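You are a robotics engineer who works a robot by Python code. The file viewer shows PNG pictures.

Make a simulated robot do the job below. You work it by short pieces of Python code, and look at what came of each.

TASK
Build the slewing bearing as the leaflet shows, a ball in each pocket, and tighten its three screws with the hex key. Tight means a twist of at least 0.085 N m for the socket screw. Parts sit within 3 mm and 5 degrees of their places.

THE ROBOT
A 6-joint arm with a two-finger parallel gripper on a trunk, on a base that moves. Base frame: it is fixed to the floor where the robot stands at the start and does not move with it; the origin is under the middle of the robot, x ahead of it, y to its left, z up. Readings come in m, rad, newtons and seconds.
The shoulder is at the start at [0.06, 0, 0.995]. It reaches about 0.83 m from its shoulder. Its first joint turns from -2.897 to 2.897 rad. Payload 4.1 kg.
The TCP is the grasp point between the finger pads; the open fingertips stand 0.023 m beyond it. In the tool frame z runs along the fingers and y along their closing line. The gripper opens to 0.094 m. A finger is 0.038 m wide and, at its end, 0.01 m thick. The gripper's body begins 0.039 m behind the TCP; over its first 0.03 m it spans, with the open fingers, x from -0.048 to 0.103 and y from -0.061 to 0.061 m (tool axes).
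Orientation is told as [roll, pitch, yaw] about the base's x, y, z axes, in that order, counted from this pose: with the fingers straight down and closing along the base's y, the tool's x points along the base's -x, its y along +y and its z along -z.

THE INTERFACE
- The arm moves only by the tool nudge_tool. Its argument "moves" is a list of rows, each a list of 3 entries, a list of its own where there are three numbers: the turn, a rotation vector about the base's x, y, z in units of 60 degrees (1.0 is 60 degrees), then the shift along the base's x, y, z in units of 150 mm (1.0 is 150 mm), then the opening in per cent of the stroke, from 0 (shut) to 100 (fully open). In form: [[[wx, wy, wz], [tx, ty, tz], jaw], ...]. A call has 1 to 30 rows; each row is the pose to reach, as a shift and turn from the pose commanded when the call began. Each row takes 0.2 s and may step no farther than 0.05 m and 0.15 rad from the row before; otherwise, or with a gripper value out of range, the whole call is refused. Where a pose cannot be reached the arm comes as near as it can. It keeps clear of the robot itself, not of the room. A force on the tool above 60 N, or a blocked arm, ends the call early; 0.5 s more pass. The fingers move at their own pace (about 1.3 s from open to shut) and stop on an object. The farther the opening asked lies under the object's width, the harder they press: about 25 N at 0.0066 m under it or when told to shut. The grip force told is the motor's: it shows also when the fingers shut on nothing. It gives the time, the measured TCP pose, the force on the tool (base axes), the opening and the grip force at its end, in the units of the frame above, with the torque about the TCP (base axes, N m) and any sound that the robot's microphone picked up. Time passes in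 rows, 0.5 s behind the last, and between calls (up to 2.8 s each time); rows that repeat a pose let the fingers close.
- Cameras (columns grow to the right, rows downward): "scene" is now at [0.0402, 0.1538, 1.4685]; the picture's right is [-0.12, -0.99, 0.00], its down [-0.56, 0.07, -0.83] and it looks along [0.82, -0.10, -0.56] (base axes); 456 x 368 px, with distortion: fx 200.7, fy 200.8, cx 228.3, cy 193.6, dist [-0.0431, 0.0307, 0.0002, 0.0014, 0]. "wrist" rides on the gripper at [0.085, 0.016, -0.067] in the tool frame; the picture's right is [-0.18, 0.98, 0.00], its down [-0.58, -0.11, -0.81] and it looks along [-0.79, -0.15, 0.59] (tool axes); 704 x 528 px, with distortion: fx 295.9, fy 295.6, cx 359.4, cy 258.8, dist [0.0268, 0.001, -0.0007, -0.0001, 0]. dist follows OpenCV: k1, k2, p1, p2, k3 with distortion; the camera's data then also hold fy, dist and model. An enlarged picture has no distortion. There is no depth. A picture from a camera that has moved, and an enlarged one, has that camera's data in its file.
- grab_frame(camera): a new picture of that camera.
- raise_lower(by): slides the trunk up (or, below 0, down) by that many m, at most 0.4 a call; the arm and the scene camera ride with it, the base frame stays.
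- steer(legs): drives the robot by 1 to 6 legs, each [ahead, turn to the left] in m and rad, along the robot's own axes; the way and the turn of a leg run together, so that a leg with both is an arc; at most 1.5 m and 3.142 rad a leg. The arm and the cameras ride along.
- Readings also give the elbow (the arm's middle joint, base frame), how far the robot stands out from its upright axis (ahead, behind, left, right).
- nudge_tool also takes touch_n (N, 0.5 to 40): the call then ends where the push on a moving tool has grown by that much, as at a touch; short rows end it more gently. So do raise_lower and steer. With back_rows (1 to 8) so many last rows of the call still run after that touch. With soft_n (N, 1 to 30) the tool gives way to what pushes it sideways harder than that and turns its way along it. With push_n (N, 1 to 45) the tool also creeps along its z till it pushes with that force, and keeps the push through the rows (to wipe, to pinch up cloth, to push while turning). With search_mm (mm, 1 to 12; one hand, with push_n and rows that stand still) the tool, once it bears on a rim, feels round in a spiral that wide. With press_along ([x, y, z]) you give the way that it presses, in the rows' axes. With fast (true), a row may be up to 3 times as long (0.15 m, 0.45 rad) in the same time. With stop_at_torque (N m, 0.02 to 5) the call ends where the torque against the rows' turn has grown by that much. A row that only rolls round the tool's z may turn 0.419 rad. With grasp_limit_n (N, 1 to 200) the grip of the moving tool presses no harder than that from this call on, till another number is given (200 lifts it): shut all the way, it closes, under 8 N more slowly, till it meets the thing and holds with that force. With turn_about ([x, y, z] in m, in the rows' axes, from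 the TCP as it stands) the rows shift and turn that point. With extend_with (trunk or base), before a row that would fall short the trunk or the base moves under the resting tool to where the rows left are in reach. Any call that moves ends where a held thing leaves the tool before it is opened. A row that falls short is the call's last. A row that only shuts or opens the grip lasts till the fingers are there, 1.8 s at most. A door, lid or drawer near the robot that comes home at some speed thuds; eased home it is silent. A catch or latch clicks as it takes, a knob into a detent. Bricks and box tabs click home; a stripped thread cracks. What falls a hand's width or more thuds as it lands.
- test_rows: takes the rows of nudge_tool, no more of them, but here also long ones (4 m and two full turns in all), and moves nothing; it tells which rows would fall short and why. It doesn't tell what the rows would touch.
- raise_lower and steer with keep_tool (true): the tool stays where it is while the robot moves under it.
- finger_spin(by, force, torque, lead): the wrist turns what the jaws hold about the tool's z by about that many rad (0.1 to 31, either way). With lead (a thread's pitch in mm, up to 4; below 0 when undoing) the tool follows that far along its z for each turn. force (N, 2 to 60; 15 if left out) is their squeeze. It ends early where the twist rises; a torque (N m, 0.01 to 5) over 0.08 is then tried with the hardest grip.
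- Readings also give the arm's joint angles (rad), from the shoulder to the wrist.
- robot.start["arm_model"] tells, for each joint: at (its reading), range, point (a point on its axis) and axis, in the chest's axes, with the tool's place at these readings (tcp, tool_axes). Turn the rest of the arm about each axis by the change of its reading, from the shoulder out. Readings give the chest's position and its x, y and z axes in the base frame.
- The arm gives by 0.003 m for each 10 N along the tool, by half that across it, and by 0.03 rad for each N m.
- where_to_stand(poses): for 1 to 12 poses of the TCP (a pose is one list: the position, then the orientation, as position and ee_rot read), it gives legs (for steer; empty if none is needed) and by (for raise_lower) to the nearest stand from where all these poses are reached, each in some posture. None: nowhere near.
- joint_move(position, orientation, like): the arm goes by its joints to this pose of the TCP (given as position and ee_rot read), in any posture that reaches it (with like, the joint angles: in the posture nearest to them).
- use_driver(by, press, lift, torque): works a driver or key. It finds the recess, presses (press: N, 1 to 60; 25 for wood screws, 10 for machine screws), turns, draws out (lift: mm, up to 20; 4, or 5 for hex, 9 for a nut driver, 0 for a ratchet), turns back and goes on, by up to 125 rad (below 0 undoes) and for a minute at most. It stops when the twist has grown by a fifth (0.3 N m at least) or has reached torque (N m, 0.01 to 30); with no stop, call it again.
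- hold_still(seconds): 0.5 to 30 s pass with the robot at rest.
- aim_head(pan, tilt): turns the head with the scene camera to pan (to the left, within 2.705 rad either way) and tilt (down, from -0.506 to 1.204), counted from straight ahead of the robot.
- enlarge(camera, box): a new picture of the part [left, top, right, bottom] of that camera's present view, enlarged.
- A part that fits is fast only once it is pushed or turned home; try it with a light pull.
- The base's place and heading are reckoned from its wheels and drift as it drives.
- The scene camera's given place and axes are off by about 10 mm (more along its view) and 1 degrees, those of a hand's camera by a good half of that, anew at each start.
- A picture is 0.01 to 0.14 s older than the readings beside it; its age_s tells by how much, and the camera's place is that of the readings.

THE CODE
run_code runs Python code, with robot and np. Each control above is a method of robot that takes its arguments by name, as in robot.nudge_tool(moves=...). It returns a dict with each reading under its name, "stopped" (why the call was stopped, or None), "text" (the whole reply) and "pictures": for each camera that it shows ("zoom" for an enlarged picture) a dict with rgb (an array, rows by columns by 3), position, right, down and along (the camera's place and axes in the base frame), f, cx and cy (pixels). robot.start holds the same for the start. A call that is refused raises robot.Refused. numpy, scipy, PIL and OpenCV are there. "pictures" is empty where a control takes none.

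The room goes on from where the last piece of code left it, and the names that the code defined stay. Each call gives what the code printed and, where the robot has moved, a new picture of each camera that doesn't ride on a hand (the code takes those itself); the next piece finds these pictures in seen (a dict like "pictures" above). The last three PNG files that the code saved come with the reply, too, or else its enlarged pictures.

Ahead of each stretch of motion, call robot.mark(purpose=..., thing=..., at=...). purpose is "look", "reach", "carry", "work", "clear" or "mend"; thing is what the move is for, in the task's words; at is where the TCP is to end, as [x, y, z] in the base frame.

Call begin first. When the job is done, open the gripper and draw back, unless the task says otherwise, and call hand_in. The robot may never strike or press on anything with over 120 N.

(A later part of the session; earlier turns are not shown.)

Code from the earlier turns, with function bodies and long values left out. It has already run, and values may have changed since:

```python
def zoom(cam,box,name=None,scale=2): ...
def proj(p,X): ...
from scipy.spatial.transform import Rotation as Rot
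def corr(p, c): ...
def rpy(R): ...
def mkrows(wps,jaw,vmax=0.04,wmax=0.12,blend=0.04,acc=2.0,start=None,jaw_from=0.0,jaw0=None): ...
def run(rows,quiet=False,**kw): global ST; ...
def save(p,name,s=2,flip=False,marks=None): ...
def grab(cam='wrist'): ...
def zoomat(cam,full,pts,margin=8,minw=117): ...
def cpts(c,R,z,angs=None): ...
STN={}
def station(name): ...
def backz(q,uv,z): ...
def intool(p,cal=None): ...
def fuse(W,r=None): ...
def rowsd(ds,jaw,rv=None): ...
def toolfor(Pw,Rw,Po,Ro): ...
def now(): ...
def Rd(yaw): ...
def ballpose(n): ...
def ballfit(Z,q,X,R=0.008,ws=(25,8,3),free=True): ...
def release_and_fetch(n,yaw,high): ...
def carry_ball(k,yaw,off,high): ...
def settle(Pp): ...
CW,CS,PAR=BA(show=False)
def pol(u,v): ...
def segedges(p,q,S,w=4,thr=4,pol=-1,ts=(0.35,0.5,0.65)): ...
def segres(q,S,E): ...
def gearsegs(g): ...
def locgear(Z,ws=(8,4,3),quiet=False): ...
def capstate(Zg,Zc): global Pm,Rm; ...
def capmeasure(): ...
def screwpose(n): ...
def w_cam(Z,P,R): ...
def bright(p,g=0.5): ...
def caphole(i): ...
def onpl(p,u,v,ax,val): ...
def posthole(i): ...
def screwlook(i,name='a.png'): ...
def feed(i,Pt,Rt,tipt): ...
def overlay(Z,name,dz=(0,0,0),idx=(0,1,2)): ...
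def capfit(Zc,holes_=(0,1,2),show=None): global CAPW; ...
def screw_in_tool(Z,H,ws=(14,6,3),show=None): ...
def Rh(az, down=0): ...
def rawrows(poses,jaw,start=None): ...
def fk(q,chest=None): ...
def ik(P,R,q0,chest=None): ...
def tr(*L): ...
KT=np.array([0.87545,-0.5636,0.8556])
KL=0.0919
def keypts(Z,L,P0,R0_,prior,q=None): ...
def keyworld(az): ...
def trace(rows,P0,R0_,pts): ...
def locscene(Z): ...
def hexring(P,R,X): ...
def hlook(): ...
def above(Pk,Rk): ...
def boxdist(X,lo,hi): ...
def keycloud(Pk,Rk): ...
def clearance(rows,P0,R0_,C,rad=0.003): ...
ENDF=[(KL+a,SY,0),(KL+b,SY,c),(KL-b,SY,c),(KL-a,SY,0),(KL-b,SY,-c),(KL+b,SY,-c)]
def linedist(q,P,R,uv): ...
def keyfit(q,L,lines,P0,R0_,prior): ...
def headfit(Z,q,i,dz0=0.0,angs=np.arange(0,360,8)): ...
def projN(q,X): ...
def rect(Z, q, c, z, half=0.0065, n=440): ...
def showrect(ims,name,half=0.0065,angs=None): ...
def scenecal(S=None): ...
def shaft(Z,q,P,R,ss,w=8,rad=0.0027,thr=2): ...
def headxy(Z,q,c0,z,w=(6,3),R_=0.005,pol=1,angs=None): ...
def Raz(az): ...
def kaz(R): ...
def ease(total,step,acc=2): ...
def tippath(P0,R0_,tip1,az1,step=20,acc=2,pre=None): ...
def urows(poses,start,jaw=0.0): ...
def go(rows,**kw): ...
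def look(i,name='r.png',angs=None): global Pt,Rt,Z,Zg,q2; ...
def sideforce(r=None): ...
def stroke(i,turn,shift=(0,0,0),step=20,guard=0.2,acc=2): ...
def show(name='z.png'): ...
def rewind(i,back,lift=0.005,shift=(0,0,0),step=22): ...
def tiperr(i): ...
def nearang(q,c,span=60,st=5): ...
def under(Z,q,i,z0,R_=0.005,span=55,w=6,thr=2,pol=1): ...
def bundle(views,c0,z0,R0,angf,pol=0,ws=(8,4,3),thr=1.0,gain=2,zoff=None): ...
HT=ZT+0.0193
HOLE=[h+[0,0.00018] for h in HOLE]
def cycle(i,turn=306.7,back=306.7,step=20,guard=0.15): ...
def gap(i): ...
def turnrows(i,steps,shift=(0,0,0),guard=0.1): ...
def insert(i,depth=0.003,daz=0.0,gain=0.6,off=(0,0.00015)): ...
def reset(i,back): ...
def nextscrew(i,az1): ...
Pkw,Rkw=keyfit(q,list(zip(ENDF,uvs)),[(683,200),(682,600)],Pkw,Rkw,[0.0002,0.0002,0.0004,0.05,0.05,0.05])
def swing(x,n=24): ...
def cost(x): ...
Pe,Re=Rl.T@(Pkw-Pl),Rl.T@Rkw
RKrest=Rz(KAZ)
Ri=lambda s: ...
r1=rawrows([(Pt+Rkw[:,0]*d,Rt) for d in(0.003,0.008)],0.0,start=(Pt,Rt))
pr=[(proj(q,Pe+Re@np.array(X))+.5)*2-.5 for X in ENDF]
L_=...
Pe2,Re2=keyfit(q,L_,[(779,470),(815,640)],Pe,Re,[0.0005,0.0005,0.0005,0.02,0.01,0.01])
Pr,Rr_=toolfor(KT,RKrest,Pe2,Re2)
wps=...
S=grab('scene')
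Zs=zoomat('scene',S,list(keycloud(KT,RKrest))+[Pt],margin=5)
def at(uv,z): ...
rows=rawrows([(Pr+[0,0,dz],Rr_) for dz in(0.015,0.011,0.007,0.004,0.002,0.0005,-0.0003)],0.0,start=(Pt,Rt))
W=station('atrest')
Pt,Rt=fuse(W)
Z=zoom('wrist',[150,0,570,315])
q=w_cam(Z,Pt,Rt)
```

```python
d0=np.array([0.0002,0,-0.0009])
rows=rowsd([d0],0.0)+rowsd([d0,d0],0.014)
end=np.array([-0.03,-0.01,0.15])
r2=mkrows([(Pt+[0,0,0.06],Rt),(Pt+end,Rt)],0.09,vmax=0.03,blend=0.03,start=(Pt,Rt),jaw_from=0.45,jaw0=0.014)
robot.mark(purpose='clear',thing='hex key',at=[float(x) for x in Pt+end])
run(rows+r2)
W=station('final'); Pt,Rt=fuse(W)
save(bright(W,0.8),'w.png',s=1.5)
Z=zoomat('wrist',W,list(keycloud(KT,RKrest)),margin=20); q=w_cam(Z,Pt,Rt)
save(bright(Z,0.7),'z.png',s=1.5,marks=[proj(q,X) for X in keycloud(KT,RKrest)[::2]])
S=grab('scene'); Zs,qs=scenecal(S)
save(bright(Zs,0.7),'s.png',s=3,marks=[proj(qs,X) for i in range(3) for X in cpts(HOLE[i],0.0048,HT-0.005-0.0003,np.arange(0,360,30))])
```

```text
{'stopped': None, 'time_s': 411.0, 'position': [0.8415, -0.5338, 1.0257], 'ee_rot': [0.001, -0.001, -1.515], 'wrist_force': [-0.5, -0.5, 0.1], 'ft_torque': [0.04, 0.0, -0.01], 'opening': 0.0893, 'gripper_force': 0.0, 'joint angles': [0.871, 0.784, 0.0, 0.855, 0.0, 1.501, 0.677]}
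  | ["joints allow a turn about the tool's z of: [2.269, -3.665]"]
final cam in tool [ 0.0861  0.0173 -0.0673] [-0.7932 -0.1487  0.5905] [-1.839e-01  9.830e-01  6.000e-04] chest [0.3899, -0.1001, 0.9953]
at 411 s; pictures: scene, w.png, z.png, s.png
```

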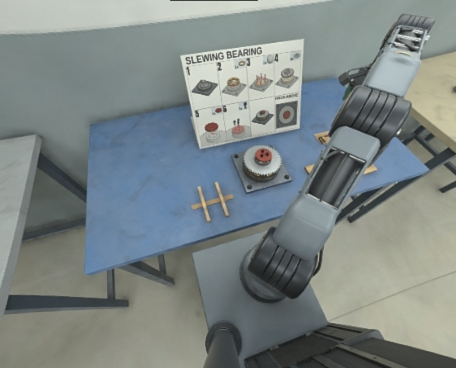

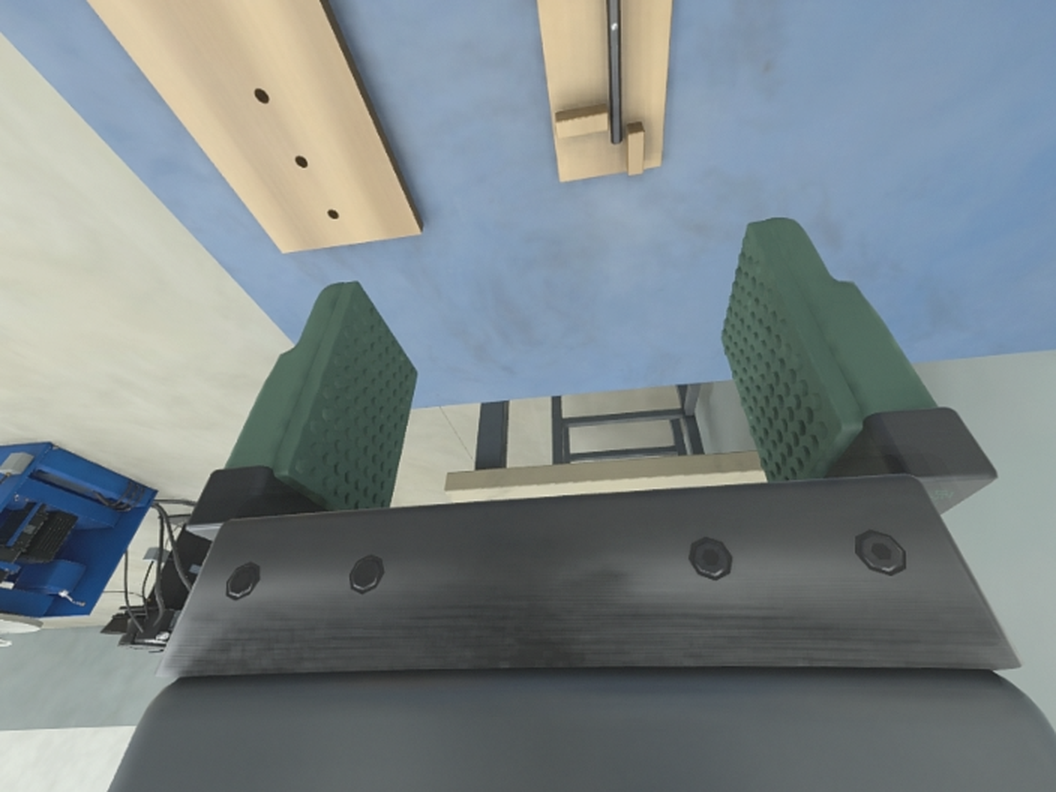

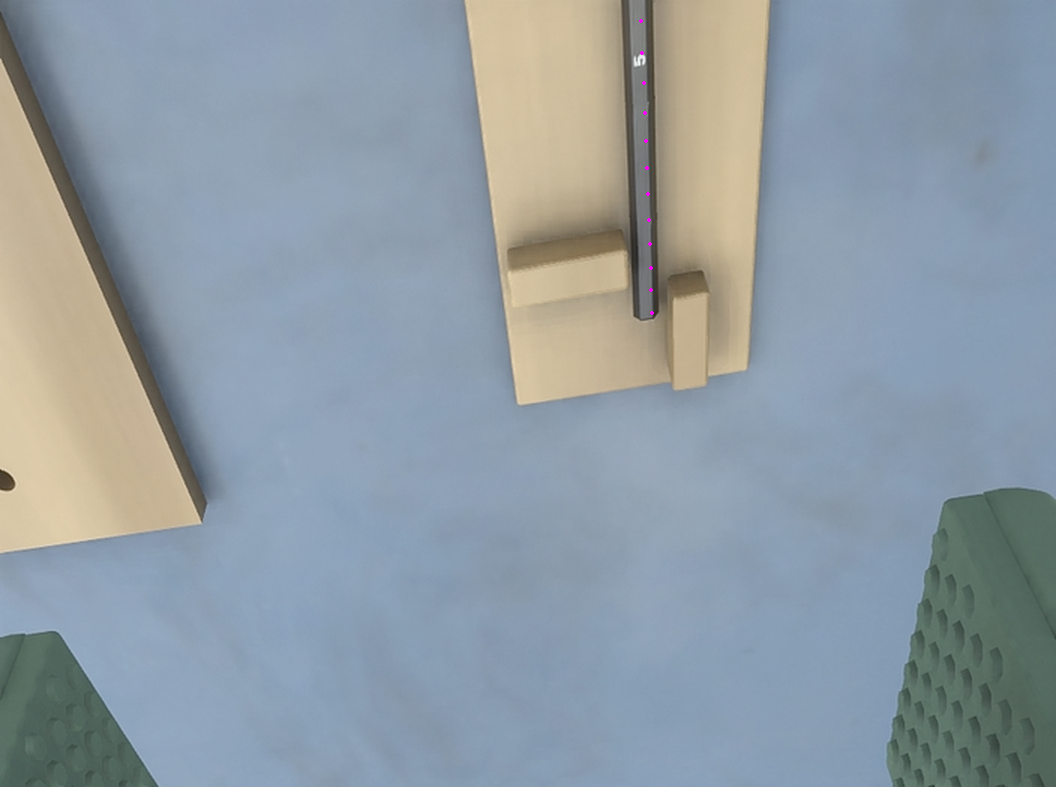

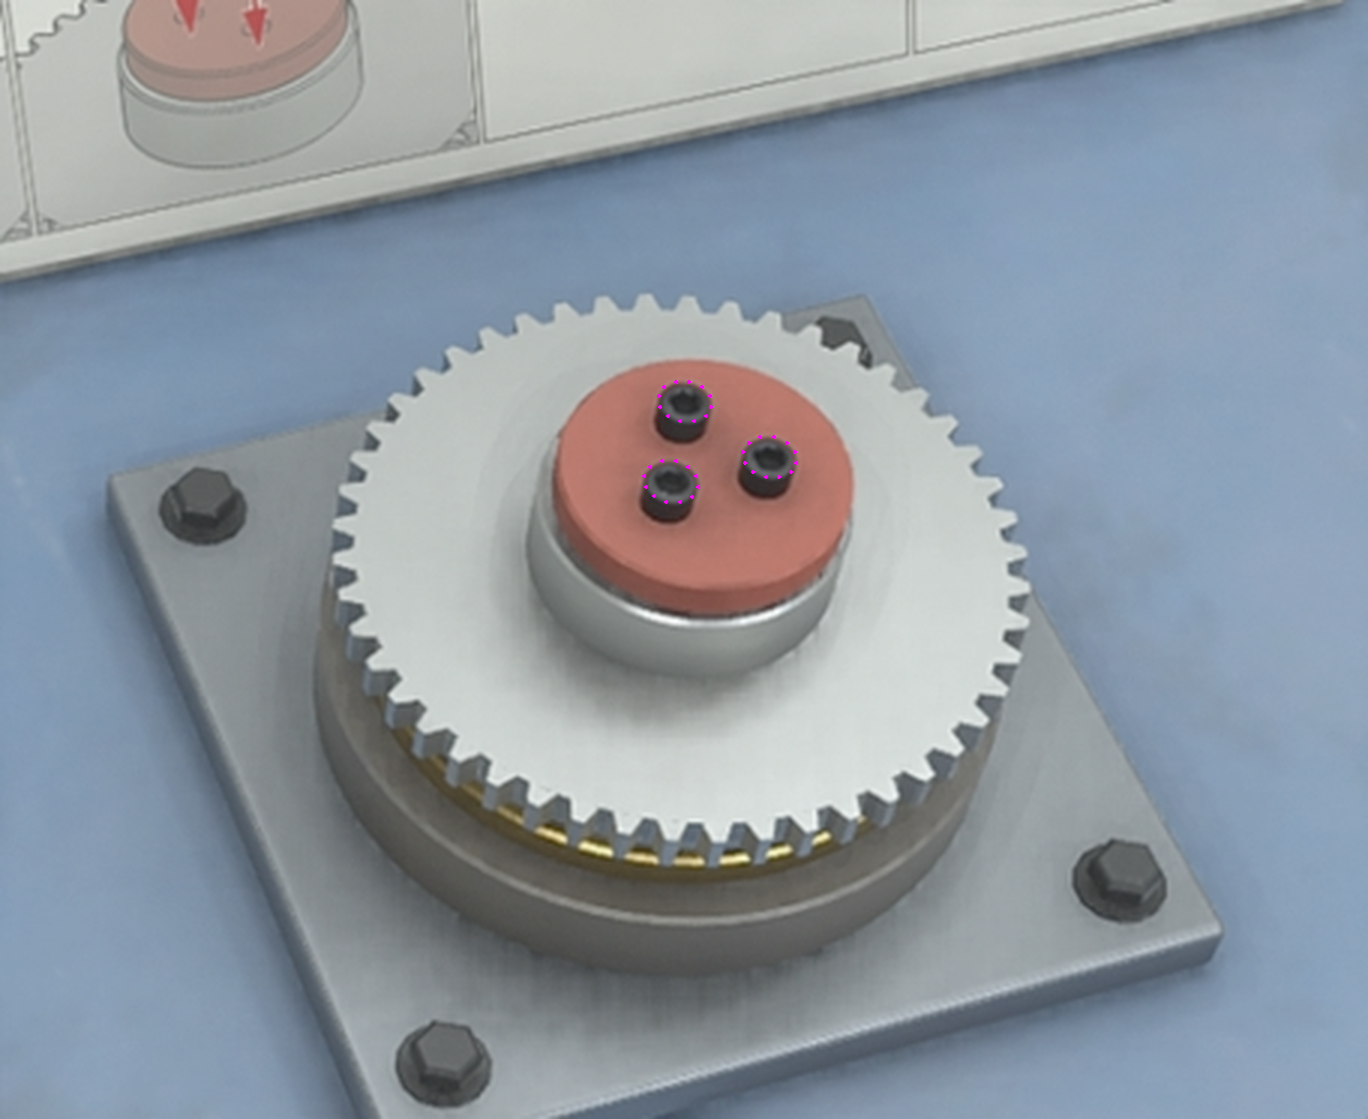

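```python
Zl=zoom('scene',[175,35,315,152]); save(Zl,'l.png',s=3)
Zl2=zoom('scene',[240,85,316,146]); save(Zl2,'l2.png',s=3)
```

```text
at 411 s; pictures: l.png, l2.png
```

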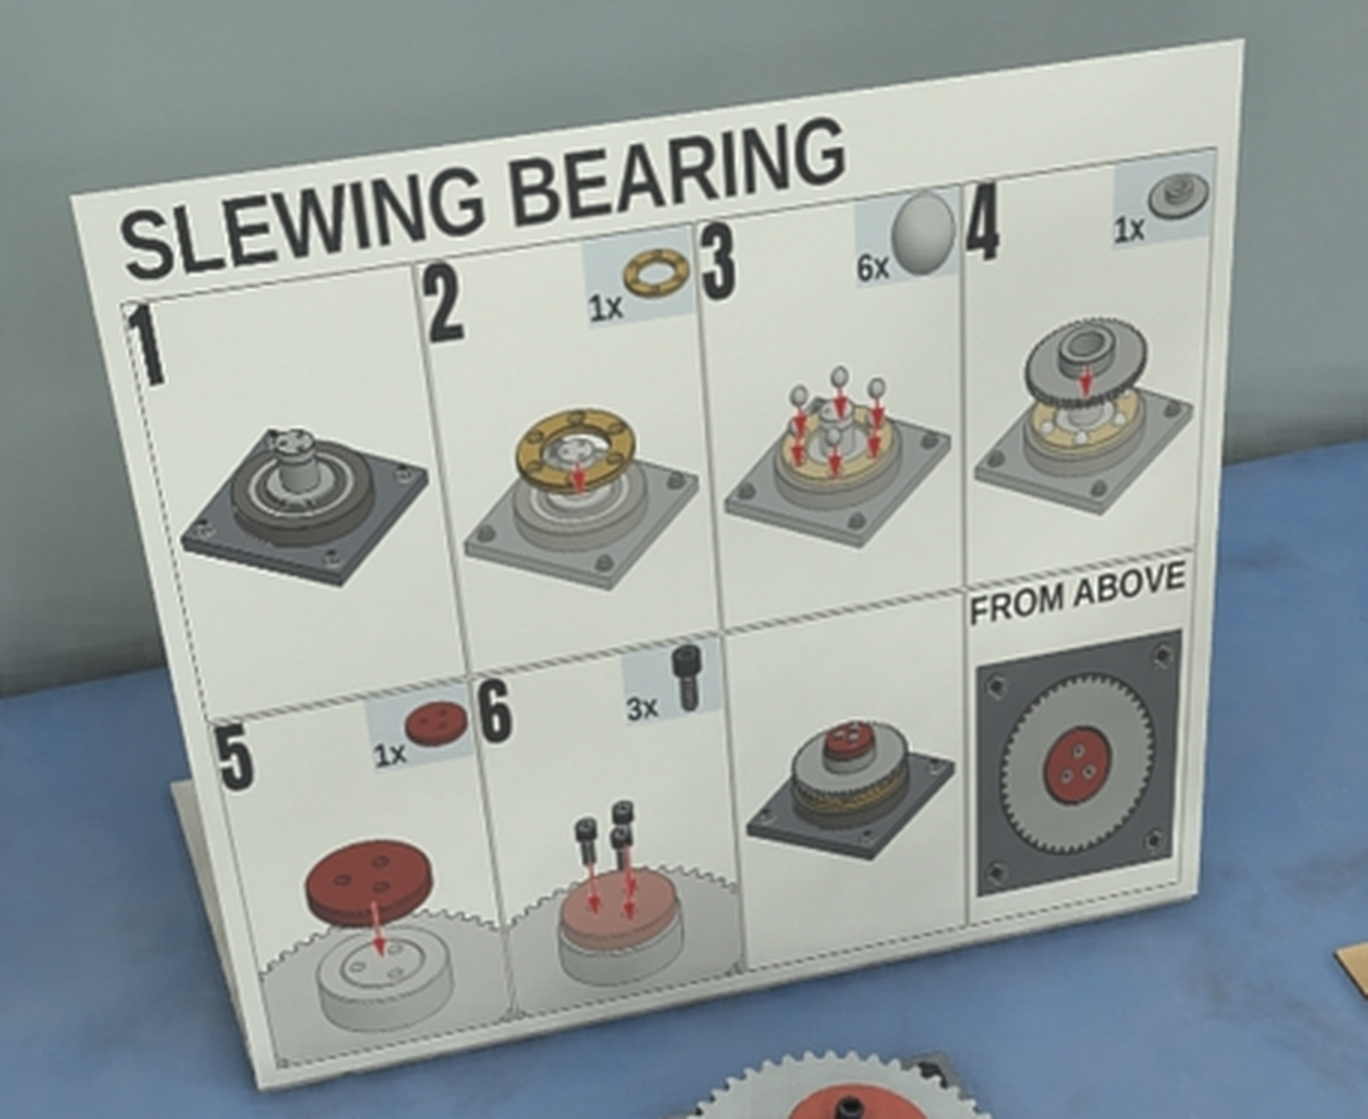

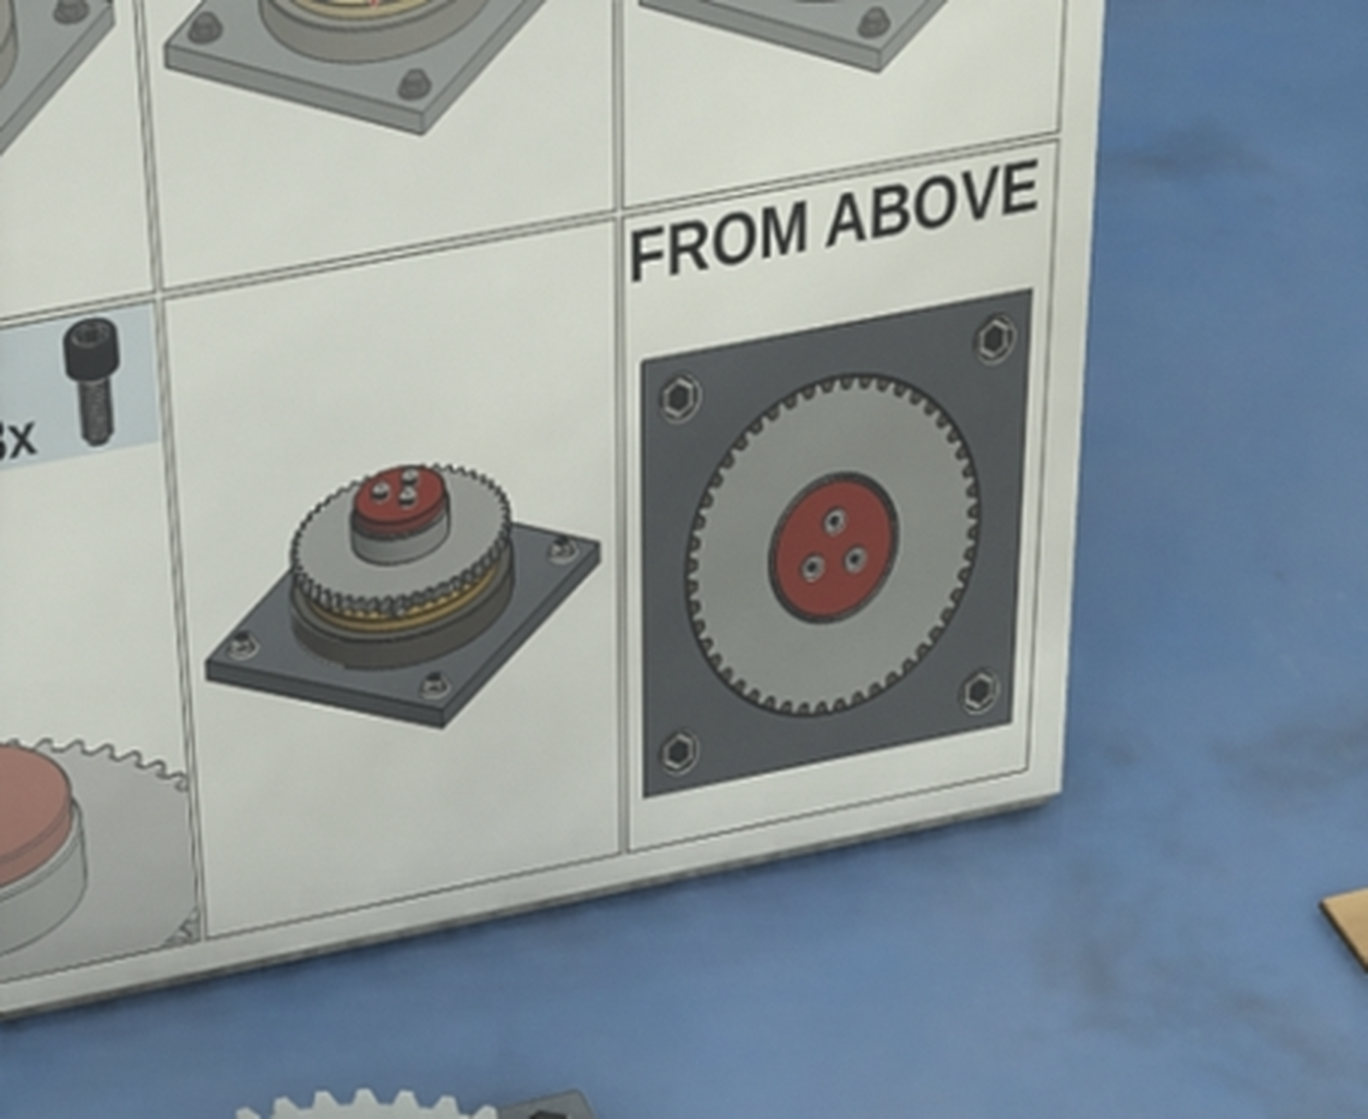

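Request:
hand_in()

```text
Handed in.
```

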